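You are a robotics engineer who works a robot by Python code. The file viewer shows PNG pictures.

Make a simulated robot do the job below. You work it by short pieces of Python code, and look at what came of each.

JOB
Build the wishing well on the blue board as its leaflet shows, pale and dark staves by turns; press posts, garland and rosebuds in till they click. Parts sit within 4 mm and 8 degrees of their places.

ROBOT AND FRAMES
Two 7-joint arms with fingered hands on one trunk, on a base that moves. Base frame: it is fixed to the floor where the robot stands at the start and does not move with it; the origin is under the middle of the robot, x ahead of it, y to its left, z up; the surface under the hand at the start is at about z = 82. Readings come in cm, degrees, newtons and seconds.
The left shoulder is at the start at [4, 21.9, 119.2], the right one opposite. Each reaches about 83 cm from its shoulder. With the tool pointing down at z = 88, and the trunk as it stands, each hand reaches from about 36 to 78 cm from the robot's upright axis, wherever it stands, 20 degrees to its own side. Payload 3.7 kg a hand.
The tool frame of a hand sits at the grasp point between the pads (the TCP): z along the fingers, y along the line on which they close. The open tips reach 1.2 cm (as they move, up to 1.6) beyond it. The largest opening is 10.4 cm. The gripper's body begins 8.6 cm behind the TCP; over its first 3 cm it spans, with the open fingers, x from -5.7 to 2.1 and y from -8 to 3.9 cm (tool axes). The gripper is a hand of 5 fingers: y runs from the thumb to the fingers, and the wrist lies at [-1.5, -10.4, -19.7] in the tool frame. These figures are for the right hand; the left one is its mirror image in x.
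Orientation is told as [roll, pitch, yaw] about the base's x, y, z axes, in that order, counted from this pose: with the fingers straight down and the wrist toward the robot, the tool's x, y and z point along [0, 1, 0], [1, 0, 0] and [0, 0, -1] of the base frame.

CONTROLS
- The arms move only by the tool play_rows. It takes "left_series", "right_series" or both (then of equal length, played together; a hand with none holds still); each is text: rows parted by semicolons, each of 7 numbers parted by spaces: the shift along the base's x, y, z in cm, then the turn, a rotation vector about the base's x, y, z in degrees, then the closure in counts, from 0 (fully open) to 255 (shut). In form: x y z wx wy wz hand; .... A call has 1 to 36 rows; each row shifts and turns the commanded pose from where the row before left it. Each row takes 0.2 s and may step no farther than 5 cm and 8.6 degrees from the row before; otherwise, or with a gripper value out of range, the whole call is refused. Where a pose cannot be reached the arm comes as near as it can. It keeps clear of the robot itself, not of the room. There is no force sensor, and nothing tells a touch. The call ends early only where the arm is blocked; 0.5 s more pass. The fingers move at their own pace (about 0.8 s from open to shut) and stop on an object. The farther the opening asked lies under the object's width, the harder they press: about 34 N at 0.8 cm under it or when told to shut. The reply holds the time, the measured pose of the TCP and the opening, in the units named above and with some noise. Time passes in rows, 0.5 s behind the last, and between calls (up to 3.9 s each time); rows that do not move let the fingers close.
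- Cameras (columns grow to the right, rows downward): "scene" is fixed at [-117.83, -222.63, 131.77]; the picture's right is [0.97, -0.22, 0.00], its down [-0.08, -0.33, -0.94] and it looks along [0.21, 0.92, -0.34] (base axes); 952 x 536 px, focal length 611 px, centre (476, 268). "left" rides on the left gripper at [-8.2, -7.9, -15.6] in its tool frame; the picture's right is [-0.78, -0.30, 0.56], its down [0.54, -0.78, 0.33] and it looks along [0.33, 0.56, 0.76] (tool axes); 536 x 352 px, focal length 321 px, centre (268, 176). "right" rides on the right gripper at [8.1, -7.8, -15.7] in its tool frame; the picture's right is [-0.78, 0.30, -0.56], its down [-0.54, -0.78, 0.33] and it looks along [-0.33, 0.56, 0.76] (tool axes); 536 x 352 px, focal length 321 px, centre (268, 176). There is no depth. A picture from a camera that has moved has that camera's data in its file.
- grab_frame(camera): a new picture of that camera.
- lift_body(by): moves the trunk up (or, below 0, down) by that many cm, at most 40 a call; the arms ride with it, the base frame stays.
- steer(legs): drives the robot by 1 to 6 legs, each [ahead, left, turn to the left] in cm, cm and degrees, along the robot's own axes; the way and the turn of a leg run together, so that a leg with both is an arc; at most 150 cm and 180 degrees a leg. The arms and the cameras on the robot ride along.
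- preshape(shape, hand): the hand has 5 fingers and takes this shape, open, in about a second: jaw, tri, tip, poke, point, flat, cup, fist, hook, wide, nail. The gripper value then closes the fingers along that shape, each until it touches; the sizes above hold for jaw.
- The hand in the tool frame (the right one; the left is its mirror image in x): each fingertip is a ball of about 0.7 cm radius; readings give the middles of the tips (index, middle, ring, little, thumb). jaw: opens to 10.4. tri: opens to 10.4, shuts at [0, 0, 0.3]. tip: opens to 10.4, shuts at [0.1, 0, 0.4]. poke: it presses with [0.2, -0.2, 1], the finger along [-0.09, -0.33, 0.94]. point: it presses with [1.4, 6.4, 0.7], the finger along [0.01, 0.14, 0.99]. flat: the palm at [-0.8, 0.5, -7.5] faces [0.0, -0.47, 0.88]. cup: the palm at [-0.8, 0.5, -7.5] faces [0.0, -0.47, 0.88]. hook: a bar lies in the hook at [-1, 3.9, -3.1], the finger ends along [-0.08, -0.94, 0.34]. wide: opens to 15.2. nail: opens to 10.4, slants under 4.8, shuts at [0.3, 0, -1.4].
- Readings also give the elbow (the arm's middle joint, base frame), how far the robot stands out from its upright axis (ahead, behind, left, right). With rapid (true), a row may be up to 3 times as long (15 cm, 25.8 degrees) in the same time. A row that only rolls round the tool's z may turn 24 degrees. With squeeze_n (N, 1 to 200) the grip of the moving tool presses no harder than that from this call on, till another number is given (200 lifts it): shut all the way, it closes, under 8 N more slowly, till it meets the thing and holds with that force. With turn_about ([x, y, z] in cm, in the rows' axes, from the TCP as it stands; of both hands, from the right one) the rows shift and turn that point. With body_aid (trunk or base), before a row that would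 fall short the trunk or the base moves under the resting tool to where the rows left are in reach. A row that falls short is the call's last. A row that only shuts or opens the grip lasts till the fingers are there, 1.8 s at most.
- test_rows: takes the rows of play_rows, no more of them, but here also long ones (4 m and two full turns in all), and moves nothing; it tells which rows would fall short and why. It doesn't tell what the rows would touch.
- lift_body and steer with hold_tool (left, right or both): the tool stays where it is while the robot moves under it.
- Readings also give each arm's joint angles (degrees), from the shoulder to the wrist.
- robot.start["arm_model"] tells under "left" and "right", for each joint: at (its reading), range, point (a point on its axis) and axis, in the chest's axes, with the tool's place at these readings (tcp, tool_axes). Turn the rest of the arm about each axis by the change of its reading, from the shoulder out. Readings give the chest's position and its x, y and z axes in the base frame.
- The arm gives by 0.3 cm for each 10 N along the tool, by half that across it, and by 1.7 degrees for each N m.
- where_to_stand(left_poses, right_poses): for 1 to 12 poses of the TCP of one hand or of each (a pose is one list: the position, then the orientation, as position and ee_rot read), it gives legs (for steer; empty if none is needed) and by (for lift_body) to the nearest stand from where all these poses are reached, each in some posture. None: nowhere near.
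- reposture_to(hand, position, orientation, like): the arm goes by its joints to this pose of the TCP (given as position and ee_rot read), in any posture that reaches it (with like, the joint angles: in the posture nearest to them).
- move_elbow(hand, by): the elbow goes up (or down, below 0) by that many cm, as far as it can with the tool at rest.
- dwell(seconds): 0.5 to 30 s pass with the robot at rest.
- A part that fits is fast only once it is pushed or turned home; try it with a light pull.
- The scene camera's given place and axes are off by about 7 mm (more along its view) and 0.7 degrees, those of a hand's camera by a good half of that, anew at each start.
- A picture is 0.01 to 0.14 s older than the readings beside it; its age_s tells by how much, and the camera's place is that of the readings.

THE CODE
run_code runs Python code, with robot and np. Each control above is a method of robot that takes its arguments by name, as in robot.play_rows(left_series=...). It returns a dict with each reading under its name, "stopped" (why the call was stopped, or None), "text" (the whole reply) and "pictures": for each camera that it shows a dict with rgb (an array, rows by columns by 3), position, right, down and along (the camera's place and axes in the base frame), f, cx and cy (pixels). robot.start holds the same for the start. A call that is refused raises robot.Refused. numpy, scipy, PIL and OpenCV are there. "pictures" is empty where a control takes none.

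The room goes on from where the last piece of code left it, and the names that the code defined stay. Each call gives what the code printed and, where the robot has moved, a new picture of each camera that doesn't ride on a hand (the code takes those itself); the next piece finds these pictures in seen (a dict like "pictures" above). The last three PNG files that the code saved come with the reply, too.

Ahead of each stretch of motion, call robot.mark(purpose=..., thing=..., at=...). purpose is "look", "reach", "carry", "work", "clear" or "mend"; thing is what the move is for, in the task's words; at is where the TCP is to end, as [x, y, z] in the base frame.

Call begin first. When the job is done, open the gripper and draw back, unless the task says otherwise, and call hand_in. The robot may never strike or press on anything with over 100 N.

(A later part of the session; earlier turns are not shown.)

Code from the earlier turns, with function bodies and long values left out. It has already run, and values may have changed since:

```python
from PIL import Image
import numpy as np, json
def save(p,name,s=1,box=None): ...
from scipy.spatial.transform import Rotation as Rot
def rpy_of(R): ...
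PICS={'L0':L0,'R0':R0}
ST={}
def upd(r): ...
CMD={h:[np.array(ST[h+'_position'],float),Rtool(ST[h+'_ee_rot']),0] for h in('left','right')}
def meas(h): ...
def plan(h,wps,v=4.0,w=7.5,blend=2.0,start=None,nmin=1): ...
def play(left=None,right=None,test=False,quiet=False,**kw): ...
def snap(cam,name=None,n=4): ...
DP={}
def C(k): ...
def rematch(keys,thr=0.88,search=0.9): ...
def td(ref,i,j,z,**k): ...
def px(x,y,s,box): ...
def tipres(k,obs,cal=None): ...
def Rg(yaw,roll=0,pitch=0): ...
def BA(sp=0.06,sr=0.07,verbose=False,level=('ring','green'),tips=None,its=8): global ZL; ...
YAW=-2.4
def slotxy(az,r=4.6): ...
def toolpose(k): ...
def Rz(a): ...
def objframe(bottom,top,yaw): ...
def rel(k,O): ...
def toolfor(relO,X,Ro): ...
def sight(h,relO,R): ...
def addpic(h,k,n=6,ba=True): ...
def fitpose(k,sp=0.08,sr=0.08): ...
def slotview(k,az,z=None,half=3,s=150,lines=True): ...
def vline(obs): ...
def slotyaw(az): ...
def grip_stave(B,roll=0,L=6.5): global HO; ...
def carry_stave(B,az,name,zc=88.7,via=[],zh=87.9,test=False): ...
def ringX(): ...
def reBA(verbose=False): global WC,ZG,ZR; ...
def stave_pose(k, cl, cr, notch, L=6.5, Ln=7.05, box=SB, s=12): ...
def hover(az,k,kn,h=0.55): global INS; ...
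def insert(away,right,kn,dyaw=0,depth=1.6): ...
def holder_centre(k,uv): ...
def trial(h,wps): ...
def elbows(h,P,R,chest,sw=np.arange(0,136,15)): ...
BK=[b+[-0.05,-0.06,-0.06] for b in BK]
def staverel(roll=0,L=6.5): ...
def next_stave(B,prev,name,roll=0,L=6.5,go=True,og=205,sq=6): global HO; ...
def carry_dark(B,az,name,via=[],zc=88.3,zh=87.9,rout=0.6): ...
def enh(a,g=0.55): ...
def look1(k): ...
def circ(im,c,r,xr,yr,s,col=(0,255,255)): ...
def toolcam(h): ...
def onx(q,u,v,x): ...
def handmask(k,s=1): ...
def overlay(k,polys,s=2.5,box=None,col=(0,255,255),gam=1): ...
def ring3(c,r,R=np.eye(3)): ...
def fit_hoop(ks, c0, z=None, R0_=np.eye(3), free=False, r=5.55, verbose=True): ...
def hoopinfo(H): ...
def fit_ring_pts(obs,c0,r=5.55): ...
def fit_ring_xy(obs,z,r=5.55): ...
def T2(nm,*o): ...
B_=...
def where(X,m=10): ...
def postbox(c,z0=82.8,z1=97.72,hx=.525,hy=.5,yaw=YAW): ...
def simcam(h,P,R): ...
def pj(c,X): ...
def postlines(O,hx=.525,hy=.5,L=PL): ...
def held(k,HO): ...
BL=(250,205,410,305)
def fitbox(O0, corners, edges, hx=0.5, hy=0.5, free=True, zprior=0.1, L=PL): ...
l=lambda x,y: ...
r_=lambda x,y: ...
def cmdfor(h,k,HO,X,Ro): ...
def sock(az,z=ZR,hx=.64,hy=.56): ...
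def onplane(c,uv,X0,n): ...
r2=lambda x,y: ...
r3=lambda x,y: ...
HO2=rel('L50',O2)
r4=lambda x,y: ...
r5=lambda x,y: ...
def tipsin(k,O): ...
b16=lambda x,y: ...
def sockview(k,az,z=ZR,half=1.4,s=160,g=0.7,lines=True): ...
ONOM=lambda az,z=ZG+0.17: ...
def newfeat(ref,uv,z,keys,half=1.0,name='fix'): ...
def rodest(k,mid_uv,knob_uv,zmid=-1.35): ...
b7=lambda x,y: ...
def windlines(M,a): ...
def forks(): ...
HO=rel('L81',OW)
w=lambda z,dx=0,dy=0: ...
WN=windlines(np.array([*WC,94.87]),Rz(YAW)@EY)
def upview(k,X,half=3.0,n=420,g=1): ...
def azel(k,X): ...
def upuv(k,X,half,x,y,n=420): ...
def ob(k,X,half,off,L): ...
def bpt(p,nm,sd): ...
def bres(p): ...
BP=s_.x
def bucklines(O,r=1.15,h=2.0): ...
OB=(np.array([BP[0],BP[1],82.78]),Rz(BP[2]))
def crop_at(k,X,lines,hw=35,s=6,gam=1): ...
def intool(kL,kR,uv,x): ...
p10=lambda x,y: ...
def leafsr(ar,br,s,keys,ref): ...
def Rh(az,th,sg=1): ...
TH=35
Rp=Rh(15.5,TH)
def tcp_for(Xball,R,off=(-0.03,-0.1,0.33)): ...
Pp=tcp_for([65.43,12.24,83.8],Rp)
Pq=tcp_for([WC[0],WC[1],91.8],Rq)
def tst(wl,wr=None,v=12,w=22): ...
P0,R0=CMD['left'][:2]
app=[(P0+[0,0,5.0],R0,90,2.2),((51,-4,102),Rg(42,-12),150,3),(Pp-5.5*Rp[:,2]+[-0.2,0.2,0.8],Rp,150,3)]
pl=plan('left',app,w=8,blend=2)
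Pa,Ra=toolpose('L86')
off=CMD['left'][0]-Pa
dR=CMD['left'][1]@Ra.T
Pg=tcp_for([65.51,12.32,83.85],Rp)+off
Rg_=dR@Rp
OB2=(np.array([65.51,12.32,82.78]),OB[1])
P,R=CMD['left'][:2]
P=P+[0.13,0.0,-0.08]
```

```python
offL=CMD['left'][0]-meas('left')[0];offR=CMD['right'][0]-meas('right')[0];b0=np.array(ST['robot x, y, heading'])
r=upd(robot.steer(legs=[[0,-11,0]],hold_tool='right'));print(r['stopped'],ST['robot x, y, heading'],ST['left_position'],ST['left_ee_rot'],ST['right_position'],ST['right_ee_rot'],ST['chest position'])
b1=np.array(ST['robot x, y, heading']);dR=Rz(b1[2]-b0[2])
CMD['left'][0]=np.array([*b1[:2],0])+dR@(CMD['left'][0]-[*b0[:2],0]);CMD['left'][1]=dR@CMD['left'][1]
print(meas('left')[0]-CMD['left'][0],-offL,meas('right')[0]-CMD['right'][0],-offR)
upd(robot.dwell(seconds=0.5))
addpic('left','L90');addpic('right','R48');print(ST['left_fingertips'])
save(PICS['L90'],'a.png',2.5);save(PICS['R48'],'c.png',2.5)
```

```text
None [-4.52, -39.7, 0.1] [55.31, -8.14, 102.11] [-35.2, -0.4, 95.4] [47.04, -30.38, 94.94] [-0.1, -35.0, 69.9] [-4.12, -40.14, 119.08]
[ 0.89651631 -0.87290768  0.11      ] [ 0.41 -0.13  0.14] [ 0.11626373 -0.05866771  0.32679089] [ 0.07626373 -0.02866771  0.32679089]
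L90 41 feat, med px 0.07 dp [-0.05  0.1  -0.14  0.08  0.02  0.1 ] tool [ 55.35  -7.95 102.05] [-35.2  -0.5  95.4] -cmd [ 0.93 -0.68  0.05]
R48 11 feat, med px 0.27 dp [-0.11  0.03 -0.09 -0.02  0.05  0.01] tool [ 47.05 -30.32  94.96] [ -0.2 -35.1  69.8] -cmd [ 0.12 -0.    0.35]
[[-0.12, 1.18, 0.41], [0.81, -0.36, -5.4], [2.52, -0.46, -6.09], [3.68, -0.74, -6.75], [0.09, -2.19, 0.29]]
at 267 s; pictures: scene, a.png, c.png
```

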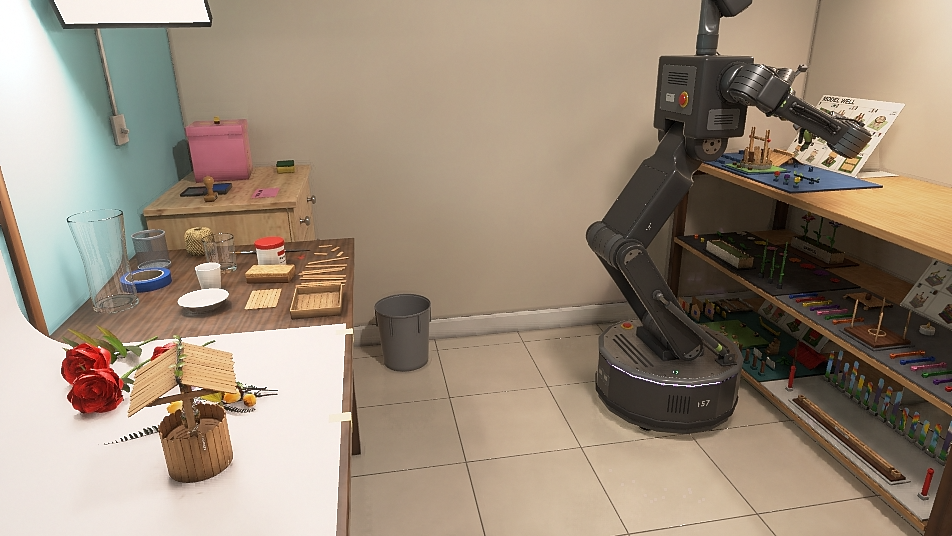

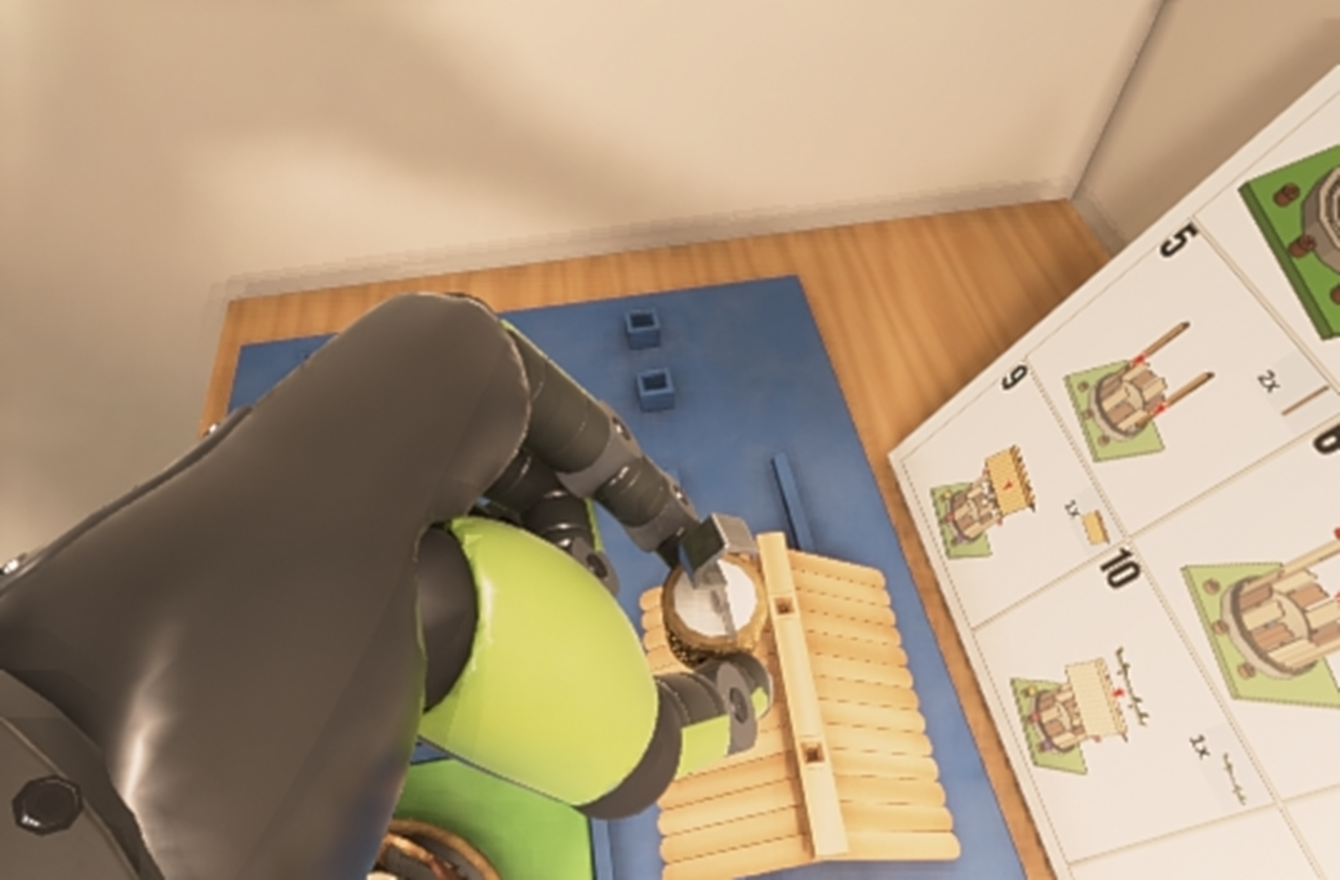

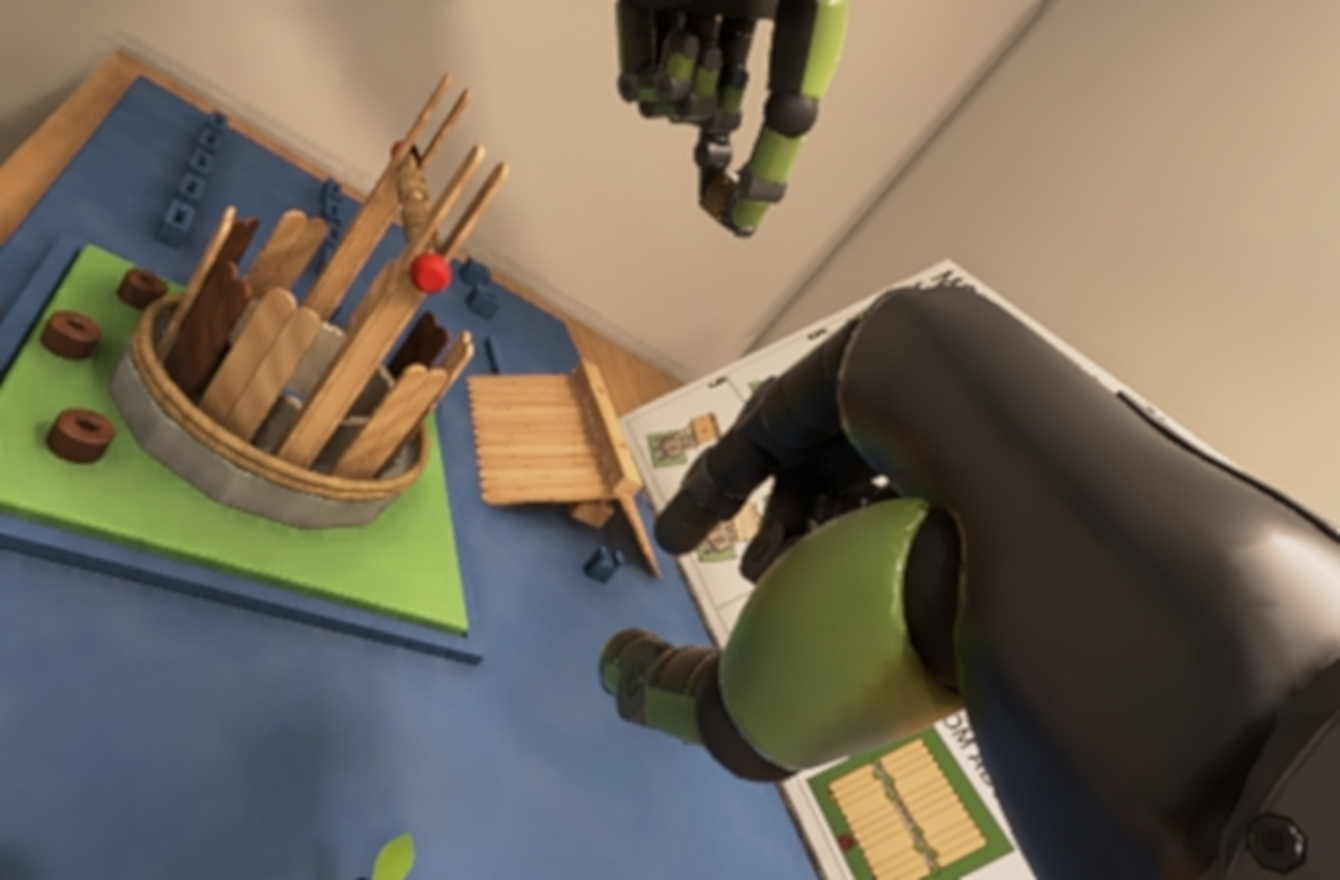

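```python
import inspect
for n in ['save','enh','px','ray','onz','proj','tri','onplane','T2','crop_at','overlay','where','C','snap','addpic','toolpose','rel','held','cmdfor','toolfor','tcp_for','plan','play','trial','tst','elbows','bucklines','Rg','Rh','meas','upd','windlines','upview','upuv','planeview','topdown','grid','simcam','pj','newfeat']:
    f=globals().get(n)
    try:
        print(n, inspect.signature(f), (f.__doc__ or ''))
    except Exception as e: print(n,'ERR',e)
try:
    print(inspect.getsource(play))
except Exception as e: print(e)
print(CMD)
print(meas('left'),meas('right'))
print(type(ST), ST.keys() if hasattr(ST,'keys') else None)
```

```text
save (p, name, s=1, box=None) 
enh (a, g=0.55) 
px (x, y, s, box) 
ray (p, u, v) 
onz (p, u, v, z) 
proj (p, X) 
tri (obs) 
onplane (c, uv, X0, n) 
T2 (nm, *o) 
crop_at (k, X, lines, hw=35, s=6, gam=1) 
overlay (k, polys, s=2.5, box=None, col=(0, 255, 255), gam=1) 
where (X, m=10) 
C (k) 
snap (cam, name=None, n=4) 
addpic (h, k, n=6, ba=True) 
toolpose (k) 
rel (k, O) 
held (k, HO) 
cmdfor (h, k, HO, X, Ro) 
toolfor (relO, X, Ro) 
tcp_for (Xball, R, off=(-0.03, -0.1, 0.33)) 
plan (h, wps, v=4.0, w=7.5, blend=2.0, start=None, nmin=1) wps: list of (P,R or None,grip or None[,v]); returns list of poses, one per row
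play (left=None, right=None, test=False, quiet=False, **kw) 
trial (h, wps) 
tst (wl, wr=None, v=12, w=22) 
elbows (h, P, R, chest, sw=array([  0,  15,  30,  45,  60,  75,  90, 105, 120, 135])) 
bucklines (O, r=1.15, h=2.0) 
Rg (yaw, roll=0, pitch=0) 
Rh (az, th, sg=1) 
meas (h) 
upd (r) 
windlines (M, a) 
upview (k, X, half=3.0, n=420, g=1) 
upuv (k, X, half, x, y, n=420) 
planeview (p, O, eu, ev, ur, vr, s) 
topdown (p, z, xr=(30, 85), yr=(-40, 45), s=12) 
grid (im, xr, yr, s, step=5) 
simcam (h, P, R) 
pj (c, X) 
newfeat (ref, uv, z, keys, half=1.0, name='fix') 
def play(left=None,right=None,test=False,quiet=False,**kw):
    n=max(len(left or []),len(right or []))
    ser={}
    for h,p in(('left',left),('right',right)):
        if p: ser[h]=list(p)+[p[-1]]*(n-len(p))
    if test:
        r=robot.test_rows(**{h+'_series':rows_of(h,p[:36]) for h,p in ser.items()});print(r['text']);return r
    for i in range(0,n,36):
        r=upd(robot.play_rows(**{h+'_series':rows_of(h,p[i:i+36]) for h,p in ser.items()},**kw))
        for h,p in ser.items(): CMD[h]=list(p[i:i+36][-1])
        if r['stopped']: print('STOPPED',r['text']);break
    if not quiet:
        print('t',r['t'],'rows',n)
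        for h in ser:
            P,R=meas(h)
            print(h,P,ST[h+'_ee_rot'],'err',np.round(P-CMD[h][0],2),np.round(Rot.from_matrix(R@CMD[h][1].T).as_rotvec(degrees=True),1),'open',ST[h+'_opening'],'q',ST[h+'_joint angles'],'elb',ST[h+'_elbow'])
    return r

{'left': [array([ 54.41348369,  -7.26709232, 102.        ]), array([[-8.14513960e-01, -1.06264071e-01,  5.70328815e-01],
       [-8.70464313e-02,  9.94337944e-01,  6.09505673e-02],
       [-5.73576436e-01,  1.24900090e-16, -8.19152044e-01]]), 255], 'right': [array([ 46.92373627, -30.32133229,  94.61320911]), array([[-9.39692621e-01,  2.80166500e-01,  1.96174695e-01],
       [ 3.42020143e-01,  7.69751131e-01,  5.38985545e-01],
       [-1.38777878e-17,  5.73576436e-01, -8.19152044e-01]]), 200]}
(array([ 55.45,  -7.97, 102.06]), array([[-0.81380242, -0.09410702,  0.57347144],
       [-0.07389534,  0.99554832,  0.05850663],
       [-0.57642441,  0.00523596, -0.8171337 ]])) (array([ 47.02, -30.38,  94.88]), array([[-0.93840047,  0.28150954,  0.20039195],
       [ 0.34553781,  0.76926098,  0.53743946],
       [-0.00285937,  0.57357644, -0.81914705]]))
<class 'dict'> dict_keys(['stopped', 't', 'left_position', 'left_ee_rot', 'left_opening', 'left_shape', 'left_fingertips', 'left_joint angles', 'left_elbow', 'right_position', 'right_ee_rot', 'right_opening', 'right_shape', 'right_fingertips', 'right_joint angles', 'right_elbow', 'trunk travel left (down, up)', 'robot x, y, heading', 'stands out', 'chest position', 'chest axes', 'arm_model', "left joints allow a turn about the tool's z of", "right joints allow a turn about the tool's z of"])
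at 267 s; pictures: none, as the robot has not moved
```

```python
CMD['left'][0]=CMD['left'][0]+np.array([0.6,-0.56,-0.07])
upd(robot.dwell(seconds=0.5))
addpic('left','L91');addpic('right','R49')
save(PICS['L91'],'a.png',2);save(PICS['R49'],'b.png',2)
save(PICS['L91'],'c.png',6,(215,165,355,300))
print(ST['left_fingertips'],ST['left_opening'],ST['left_joint angles'])
```

```text
L91 41 feat, med px 0.08 dp [-0.05  0.08 -0.13  0.09  0.02  0.1 ] tool [ 55.34  -7.95 102.05] [-35.2  -0.5  95.4] -cmd [ 0.33 -0.12  0.12]
R49 11 feat, med px 0.32 dp [-0.13 -0.01 -0.07 -0.01  0.06  0.  ] tool [ 47.04 -30.37  94.95] [ -0.2 -35.1  69.7] -cmd [ 0.12 -0.04  0.34]
[[-0.12, 1.18, 0.41], [0.81, -0.36, -5.4], [2.52, -0.46, -6.09], [3.68, -0.74, -6.75], [-0.13, -2.18, 0.34]] 1.66 [97.9, 42.7, -104.3, 95.5, 48.5, -98.7, 159.6]
at 267 s; pictures: scene, a.png, b.png, c.png
```

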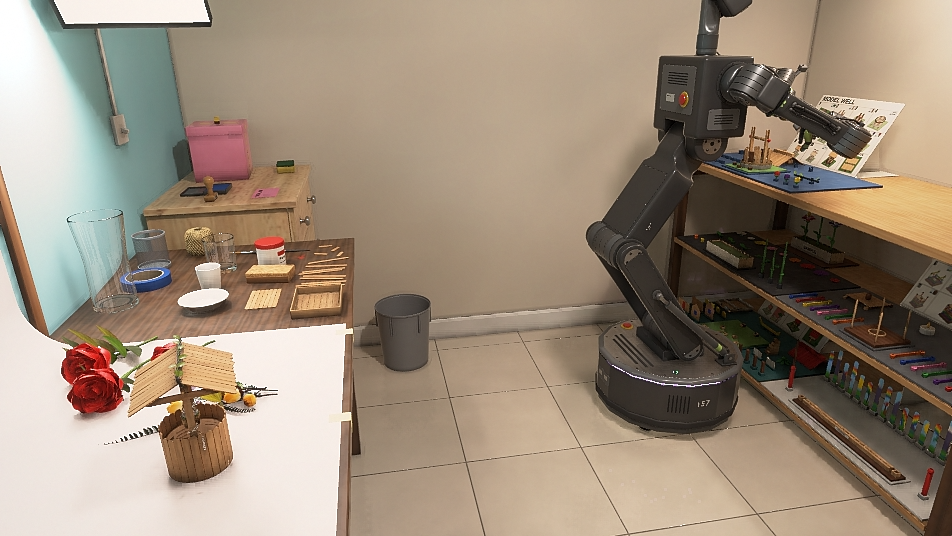

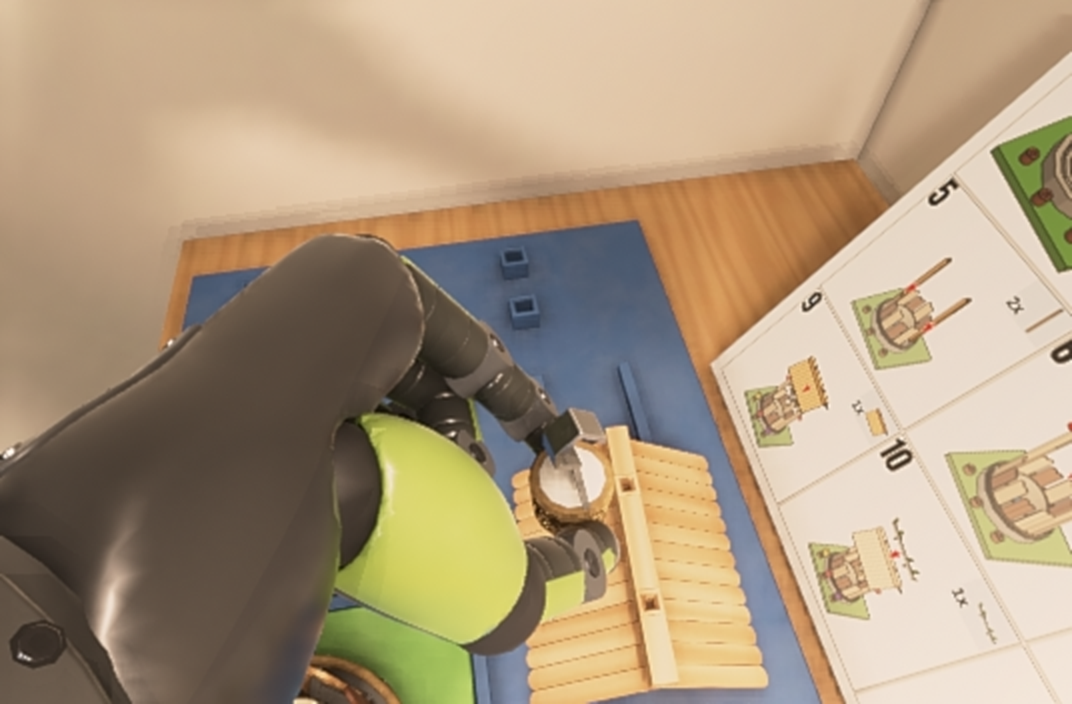

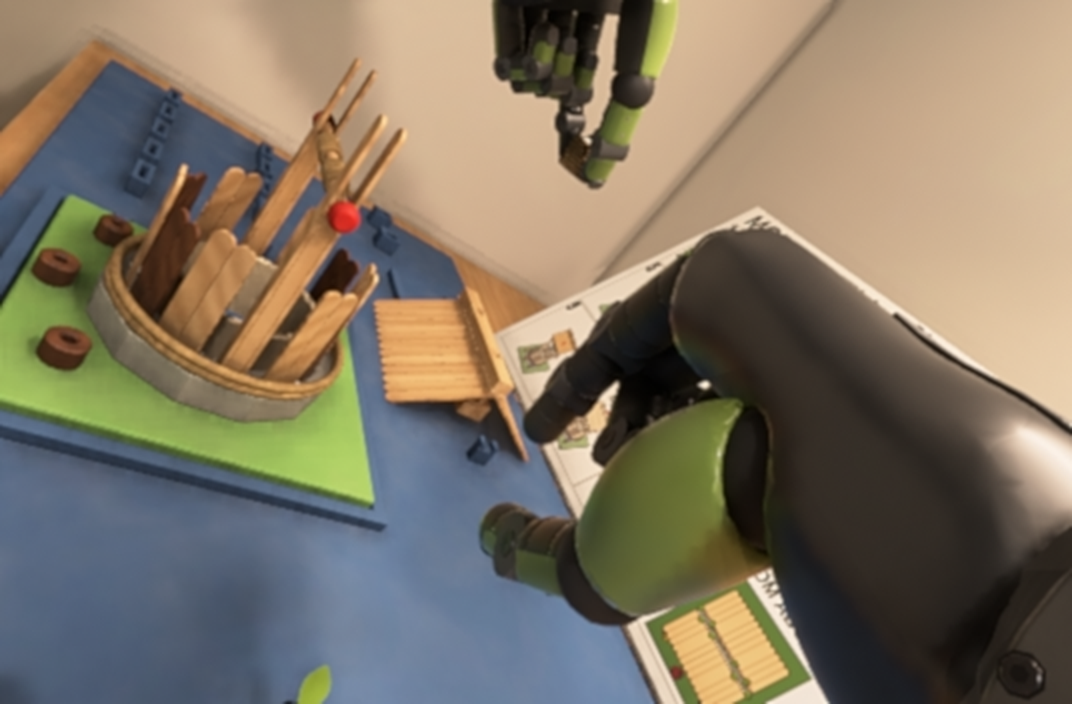

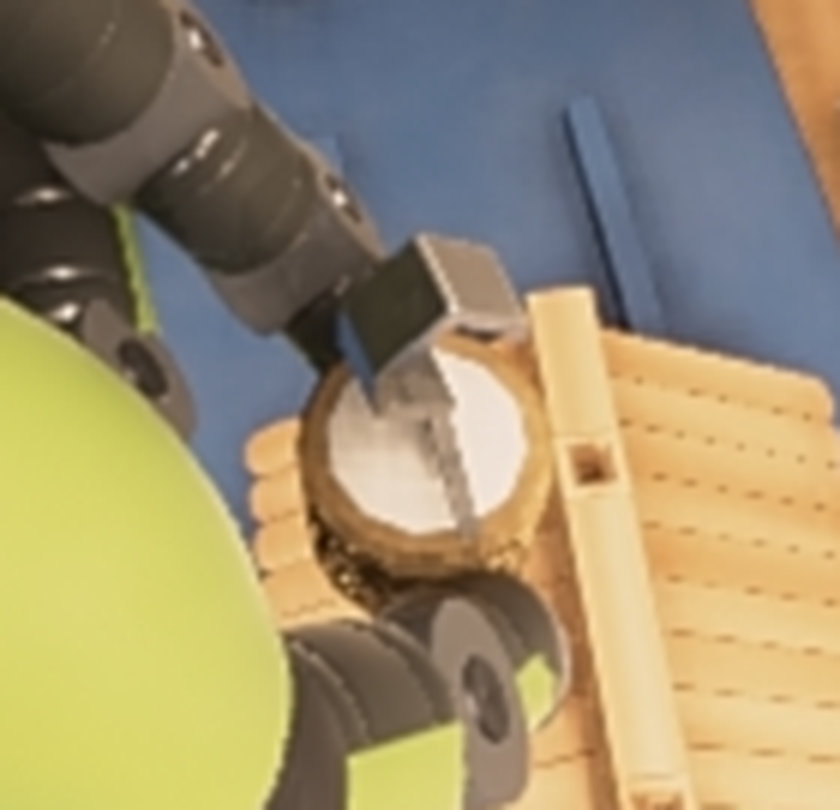

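```python
box=(250,185,330,285)
ims=[np.array(Image.fromarray(PICS[k]['rgb']).crop(box).resize((400,500),Image.LANCZOS)) for k in('L88','L89','L90','L91')]
save(np.hstack(ims),'a.png')
for k in('L88','L89','L90','L91'): print(k,PICS[k]['tips'][[0,4]],PICS[k]['cmd'][2])
print(HO, HO2 if 'HO2' in globals() else None, BK, BL, B_)
O88=(np.array([65.47,12.27,82.78]),Rz(17.5))
HB=rel('L88',O88);print(HB)
save(np.hstack([overlay(k,bucklines(held(k,HB)),7,box) for k in('L88','L91')]),'b.png')
```

```text
L88 [[-0.11  1.41  0.47]
 [ 0.04 -2.25  0.35]] 255
L89 [[-0.12  1.18  0.41]
 [-0.13 -2.22  0.26]] 255
L90 [[-0.12  1.18  0.41]
 [ 0.09 -2.19  0.29]] 255
L91 [[-0.12  1.18  0.41]
 [-0.13 -2.18  0.34]] 255
(array([-0.3843571 , -0.1590593 , -1.16535003]), array([[-0.09905072,  0.99507388,  0.00411447],
       [ 0.99508176,  0.09904518,  0.00152862],
       [ 0.00111357,  0.00424564, -0.99999037]])) (array([-0.01333644, -0.63012027, 12.58050111]), array([[-0.03475866,  0.99938209, -0.00522318],
       [ 0.99748049,  0.03501498,  0.06169783],
       [ 0.06184259, -0.00306548, -0.99808121]])) [array([45.63,  1.89, 82.81]), array([45.81006531,  6.18622817, 82.81      ]), array([45.99013062, 10.48245634, 82.81      ]), array([46.17019593, 14.77868451, 82.81      ]), array([46.35026124, 19.07491268, 82.81      ])] (250, 205, 410, 305) [57.86024574 18.10705734 84.        ]
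(array([ 0.59859126, -0.14145275,  1.33234892]), array([[-8.14707559e-01,  2.42673415e-02, -5.79364039e-01],
       [ 2.95584961e-02,  9.99563006e-01,  3.02411989e-04],
       [ 5.79118199e-01, -1.68787524e-02, -8.15068843e-01]]))
at 267 s; pictures: a.png, b.png
```

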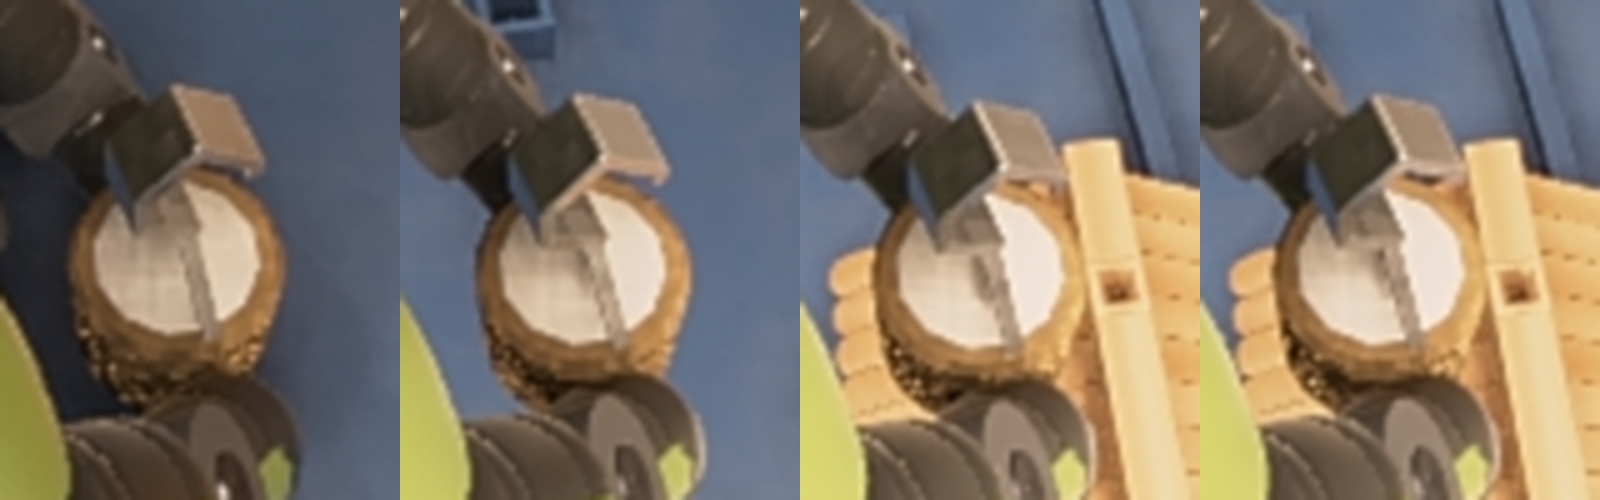

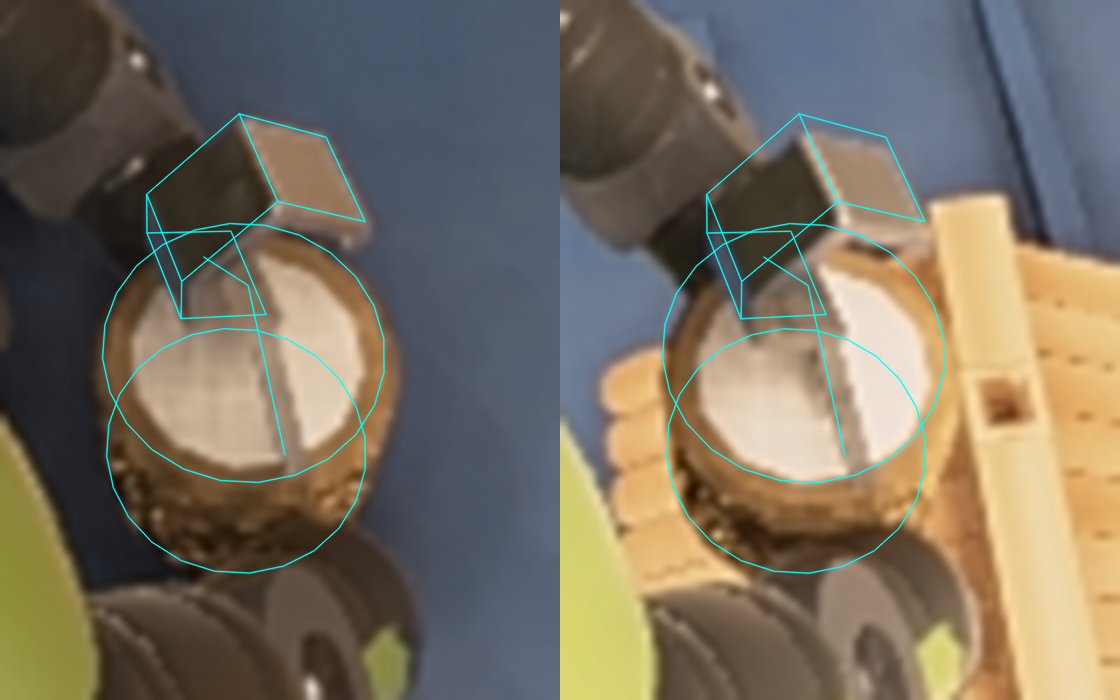

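```python
HB=(HB[0]+np.array([0,-0.23,0.0]),HB[1])
save(overlay('L91',bucklines(held('L91',HB)),8,box),'a.png')
ROD=np.array([42.42,-12.78,94.87]);RB=Rz(YAW)
def bk(u,z,y=0): return ROD-RB@np.array([u,y,z])
def bcmd(k,u,z,y=0): return cmdfor('left',k,HB,bk(u,z,y),RB)
P1,R1_=bcmd('L91',2.3,3.1);P2,R2_=bcmd('L91',0,4.4)
print(P1,rpy_of(R1_),P2)
Pt=P1.copy();Pt[2]=101.5
wl=[(Pt+[0.3,0,0],R1_,None),(P1,R1_,None),(P2,R2_,None)]
tst(wl)
print(elbows('left',P1,R1_,ST['chest position']))
save(overlay('R49',WN+bucklines(held('L91',HB)),3,(100,0,400,200)),'b.png')
```

```text
[ 39.53656899 -12.17515106  93.07977904] [-35.27774607   0.46175612  86.60405279] [ 41.83455149 -12.27146506  91.77977904]
3 every row is in reach | 
d 29 0:(y-18.8 z87 j99) 15:(y-12.0 z88 j107) 30:(y-5.7 z91 j113) 45:(y-0.5 z95 j116) 60:(y3.5 z100 j116) 75:(y5.8 z106 j114) 90:(y6.4 z112 j108) 105:(y5.1 z119 j101) 120:(y2.1 z125 j92) 135:(y-2.4 z130 j81)
at 267 s; pictures: scene, a.png, b.png
```

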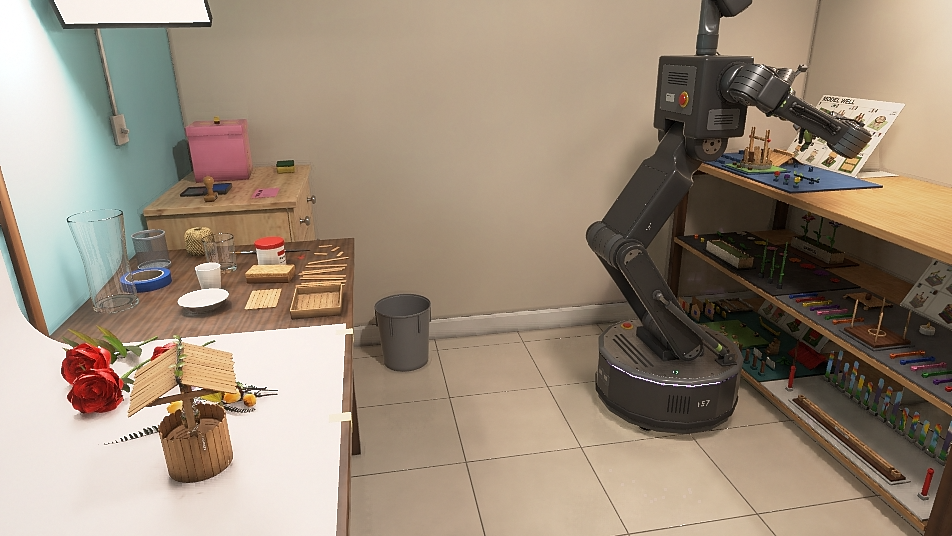

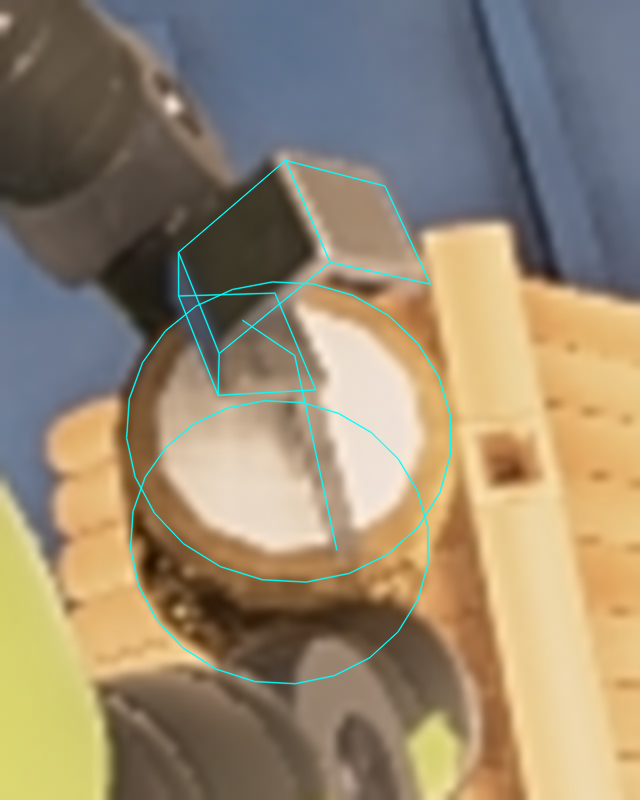

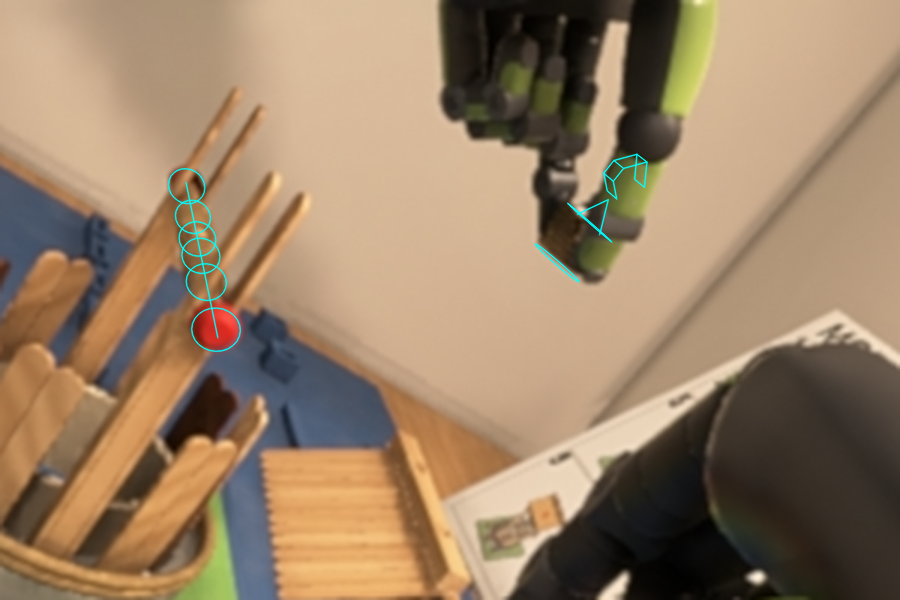

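```python
print(ST['left_elbow'])
robot.mark(purpose='carry',thing='bucket',at=[float(x) for x in (P2+[0.33,-0.12,0.12]).round(2)])
wl=[(np.array([41.3,-12.1,101.4]),R1_,None,3.5),(np.array([P1[0],P1[1],98.6]),R1_,None,2.5),(P1+[0,0,1.0],R1_,None,2.0),(P1,R1_,None,0.8)]
play(left=plan('left',wl))
upd(robot.dwell(seconds=0.5))
addpic('left','L92');addpic('right','R50')
save(overlay('L92',WN+bucklines(held('L92',HB)),5,(200,130,400,330)),'a.png')
save(overlay('R50',WN+bucklines(held('L92',HB)),5,(80,0,260,180)),'b.png')
save(PICS['R50'],'c.png',5,(80,0,260,180))
X,Ro=held('L92',HB);print('rod in hook',Ro.T@(ROD-X),ST['left_fingertips'])
```

```text
[24.07, 1.72, 121.96]
t 270.1 rows 10
left [ 39.75 -12.5   93.24] [-35.3, 0.1, 86.0] err [ 0.21 -0.32  0.16] [ 0.4 -0.  -0.6] open 1.79 q [74.1, 53.5, -96.6, 131.0, 30.0, -112.0, 172.8] elb [19.21, 5.87, 113.67]
L92 18 feat, med px 0.09 dp [-0.11 -0.03  0.08  0.02 -0.01  0.14] tool [ 39.73 -12.5   93.34] [-35.2  -0.   86.2] -cmd [ 0.2  -0.33  0.27]
R50 11 feat, med px 0.24 dp [-0.13 -0.01 -0.07 -0.01  0.05  0.  ] tool [ 47.02 -30.35  94.95] [ -0.2 -35.1  69.8] -cmd [ 0.1  -0.03  0.34]
rod in hook [2.41595993 0.20093112 2.96719476] [[-0.12, 1.18, 0.41], [0.83, -0.38, -5.26], [2.46, -0.59, -6.13], [3.68, -0.74, -6.75], [-0.05, -2.22, 0.15]]
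at 271 s; pictures: scene, a.png, b.png, c.png
```

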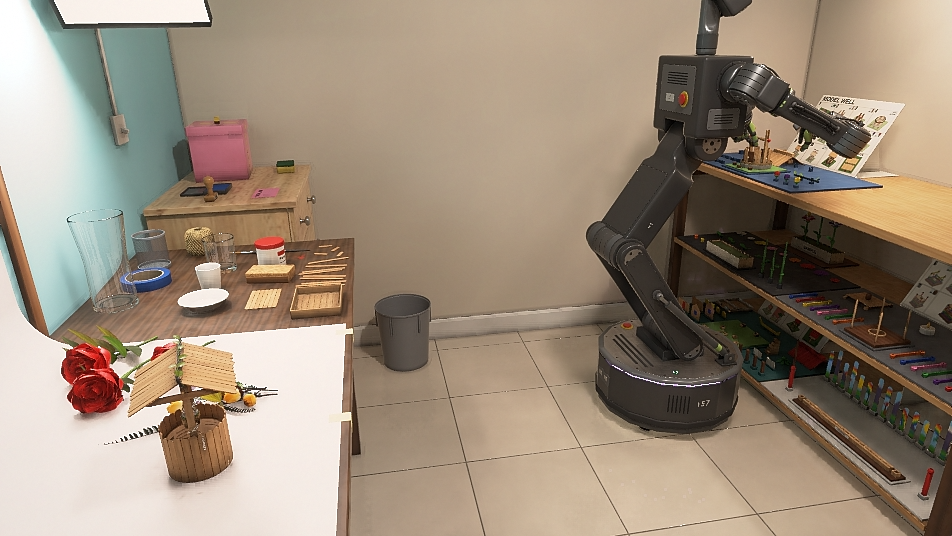

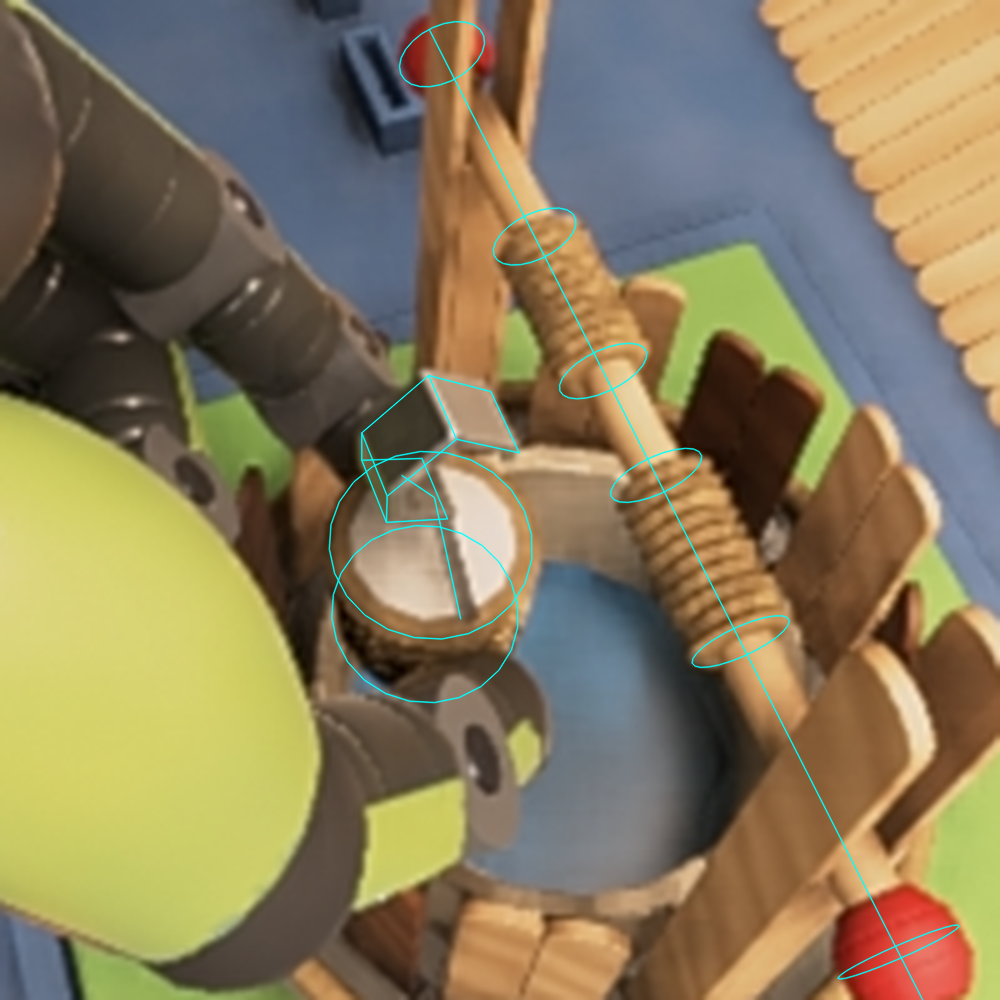

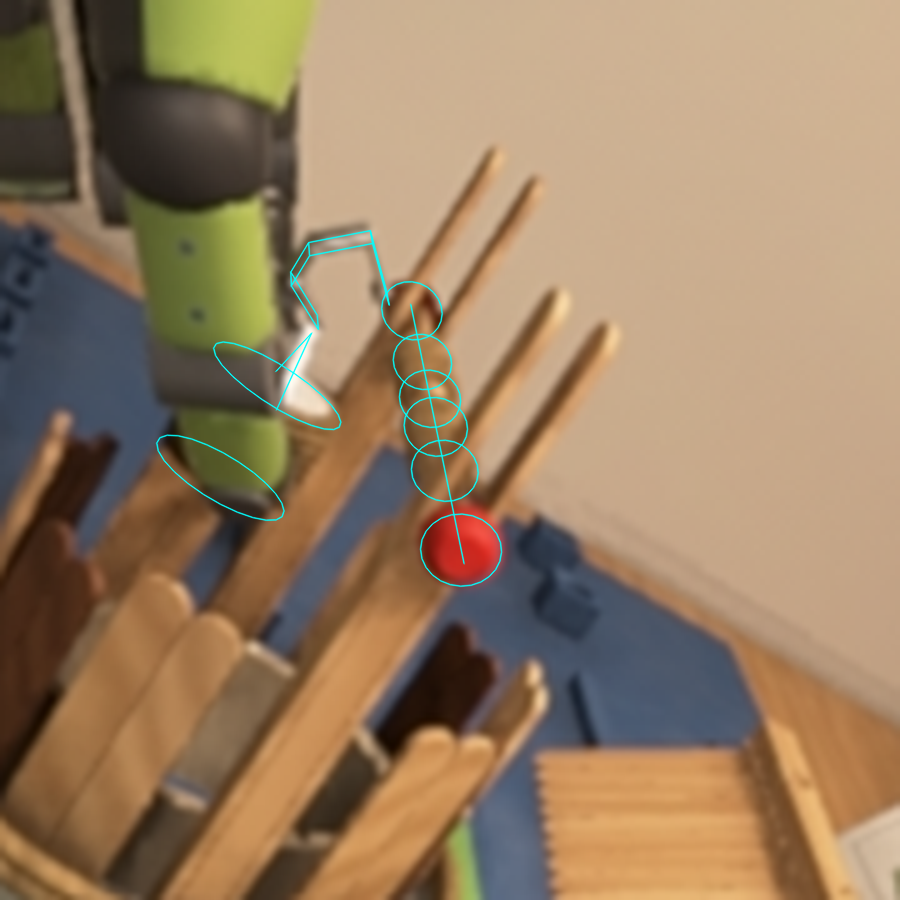

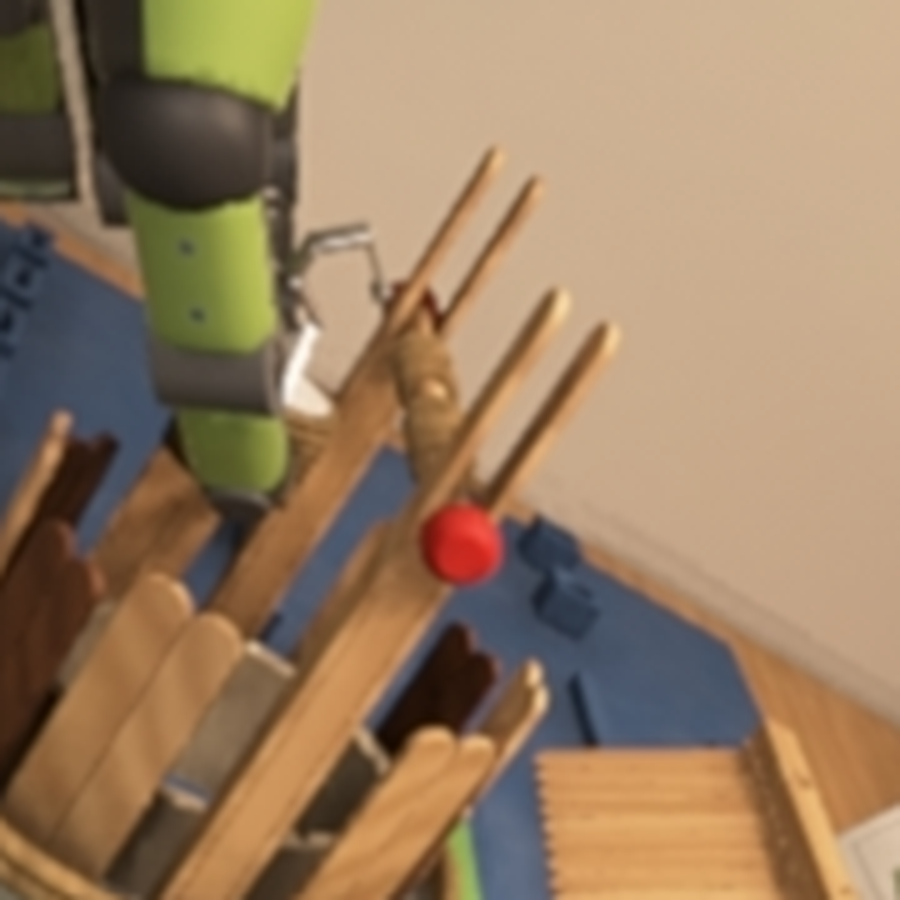

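```python
ROD=np.array([42.48,-12.78,94.87])
P,R=bcmd('L92',0.95,3.22)
P+=np.array([-0.03,-0.05,0.03])
play(left=plan('left',[(P,R,None,0.7)]))
upd(robot.dwell(seconds=0.5))
addpic('left','L93');addpic('right','R51')
save(overlay('L93',WN+bucklines(held('L93',HB)),7,(240,170,370,300)),'a.png')
save(np.hstack([overlay('R51',WN+bucklines(held('L93',HB)),8,(115,25,205,135)),overlay('R51',[],8,(115,25,205,135))]),'b.png')
X,Ro=held('L93',HB);print('rod in hook',Ro.T@(ROD-X),ST['left_fingertips'])
```

```text
t 271.8 rows 4
left [ 41.43 -12.34  92.97] [-35.8, 0.1, 85.5] err [ 0.38 -0.27  0.12] [ 0.3 -0.3 -0.8] open 1.79 q [74.1, 53.1, -96.2, 128.1, 29.2, -109.5, 171.0] elb [19.55, 5.77, 113.3]
L93 20 feat, med px 0.10 dp [-0.02 -0.03 -0.04  0.    0.05  0.13] tool [ 41.33 -12.38  93.08] [-35.7   0.1  85.7] -cmd [ 0.28 -0.3   0.23]
R51 11 feat, med px 0.23 dp [-0.12  0.01 -0.09 -0.03  0.03  0.  ] tool [ 47.05 -30.35  94.93] [ -0.2 -35.1  69.8] -cmd [ 0.12 -0.02  0.32]
rod in hook [0.9027075  0.02556773 3.22058623] [[-0.12, 1.18, 0.41], [0.83, -0.38, -5.26], [2.46, -0.59, -6.13], [3.68, -0.74, -6.75], [-0.05, -2.22, 0.15]]
at 272 s; pictures: scene, a.png, b.png
```

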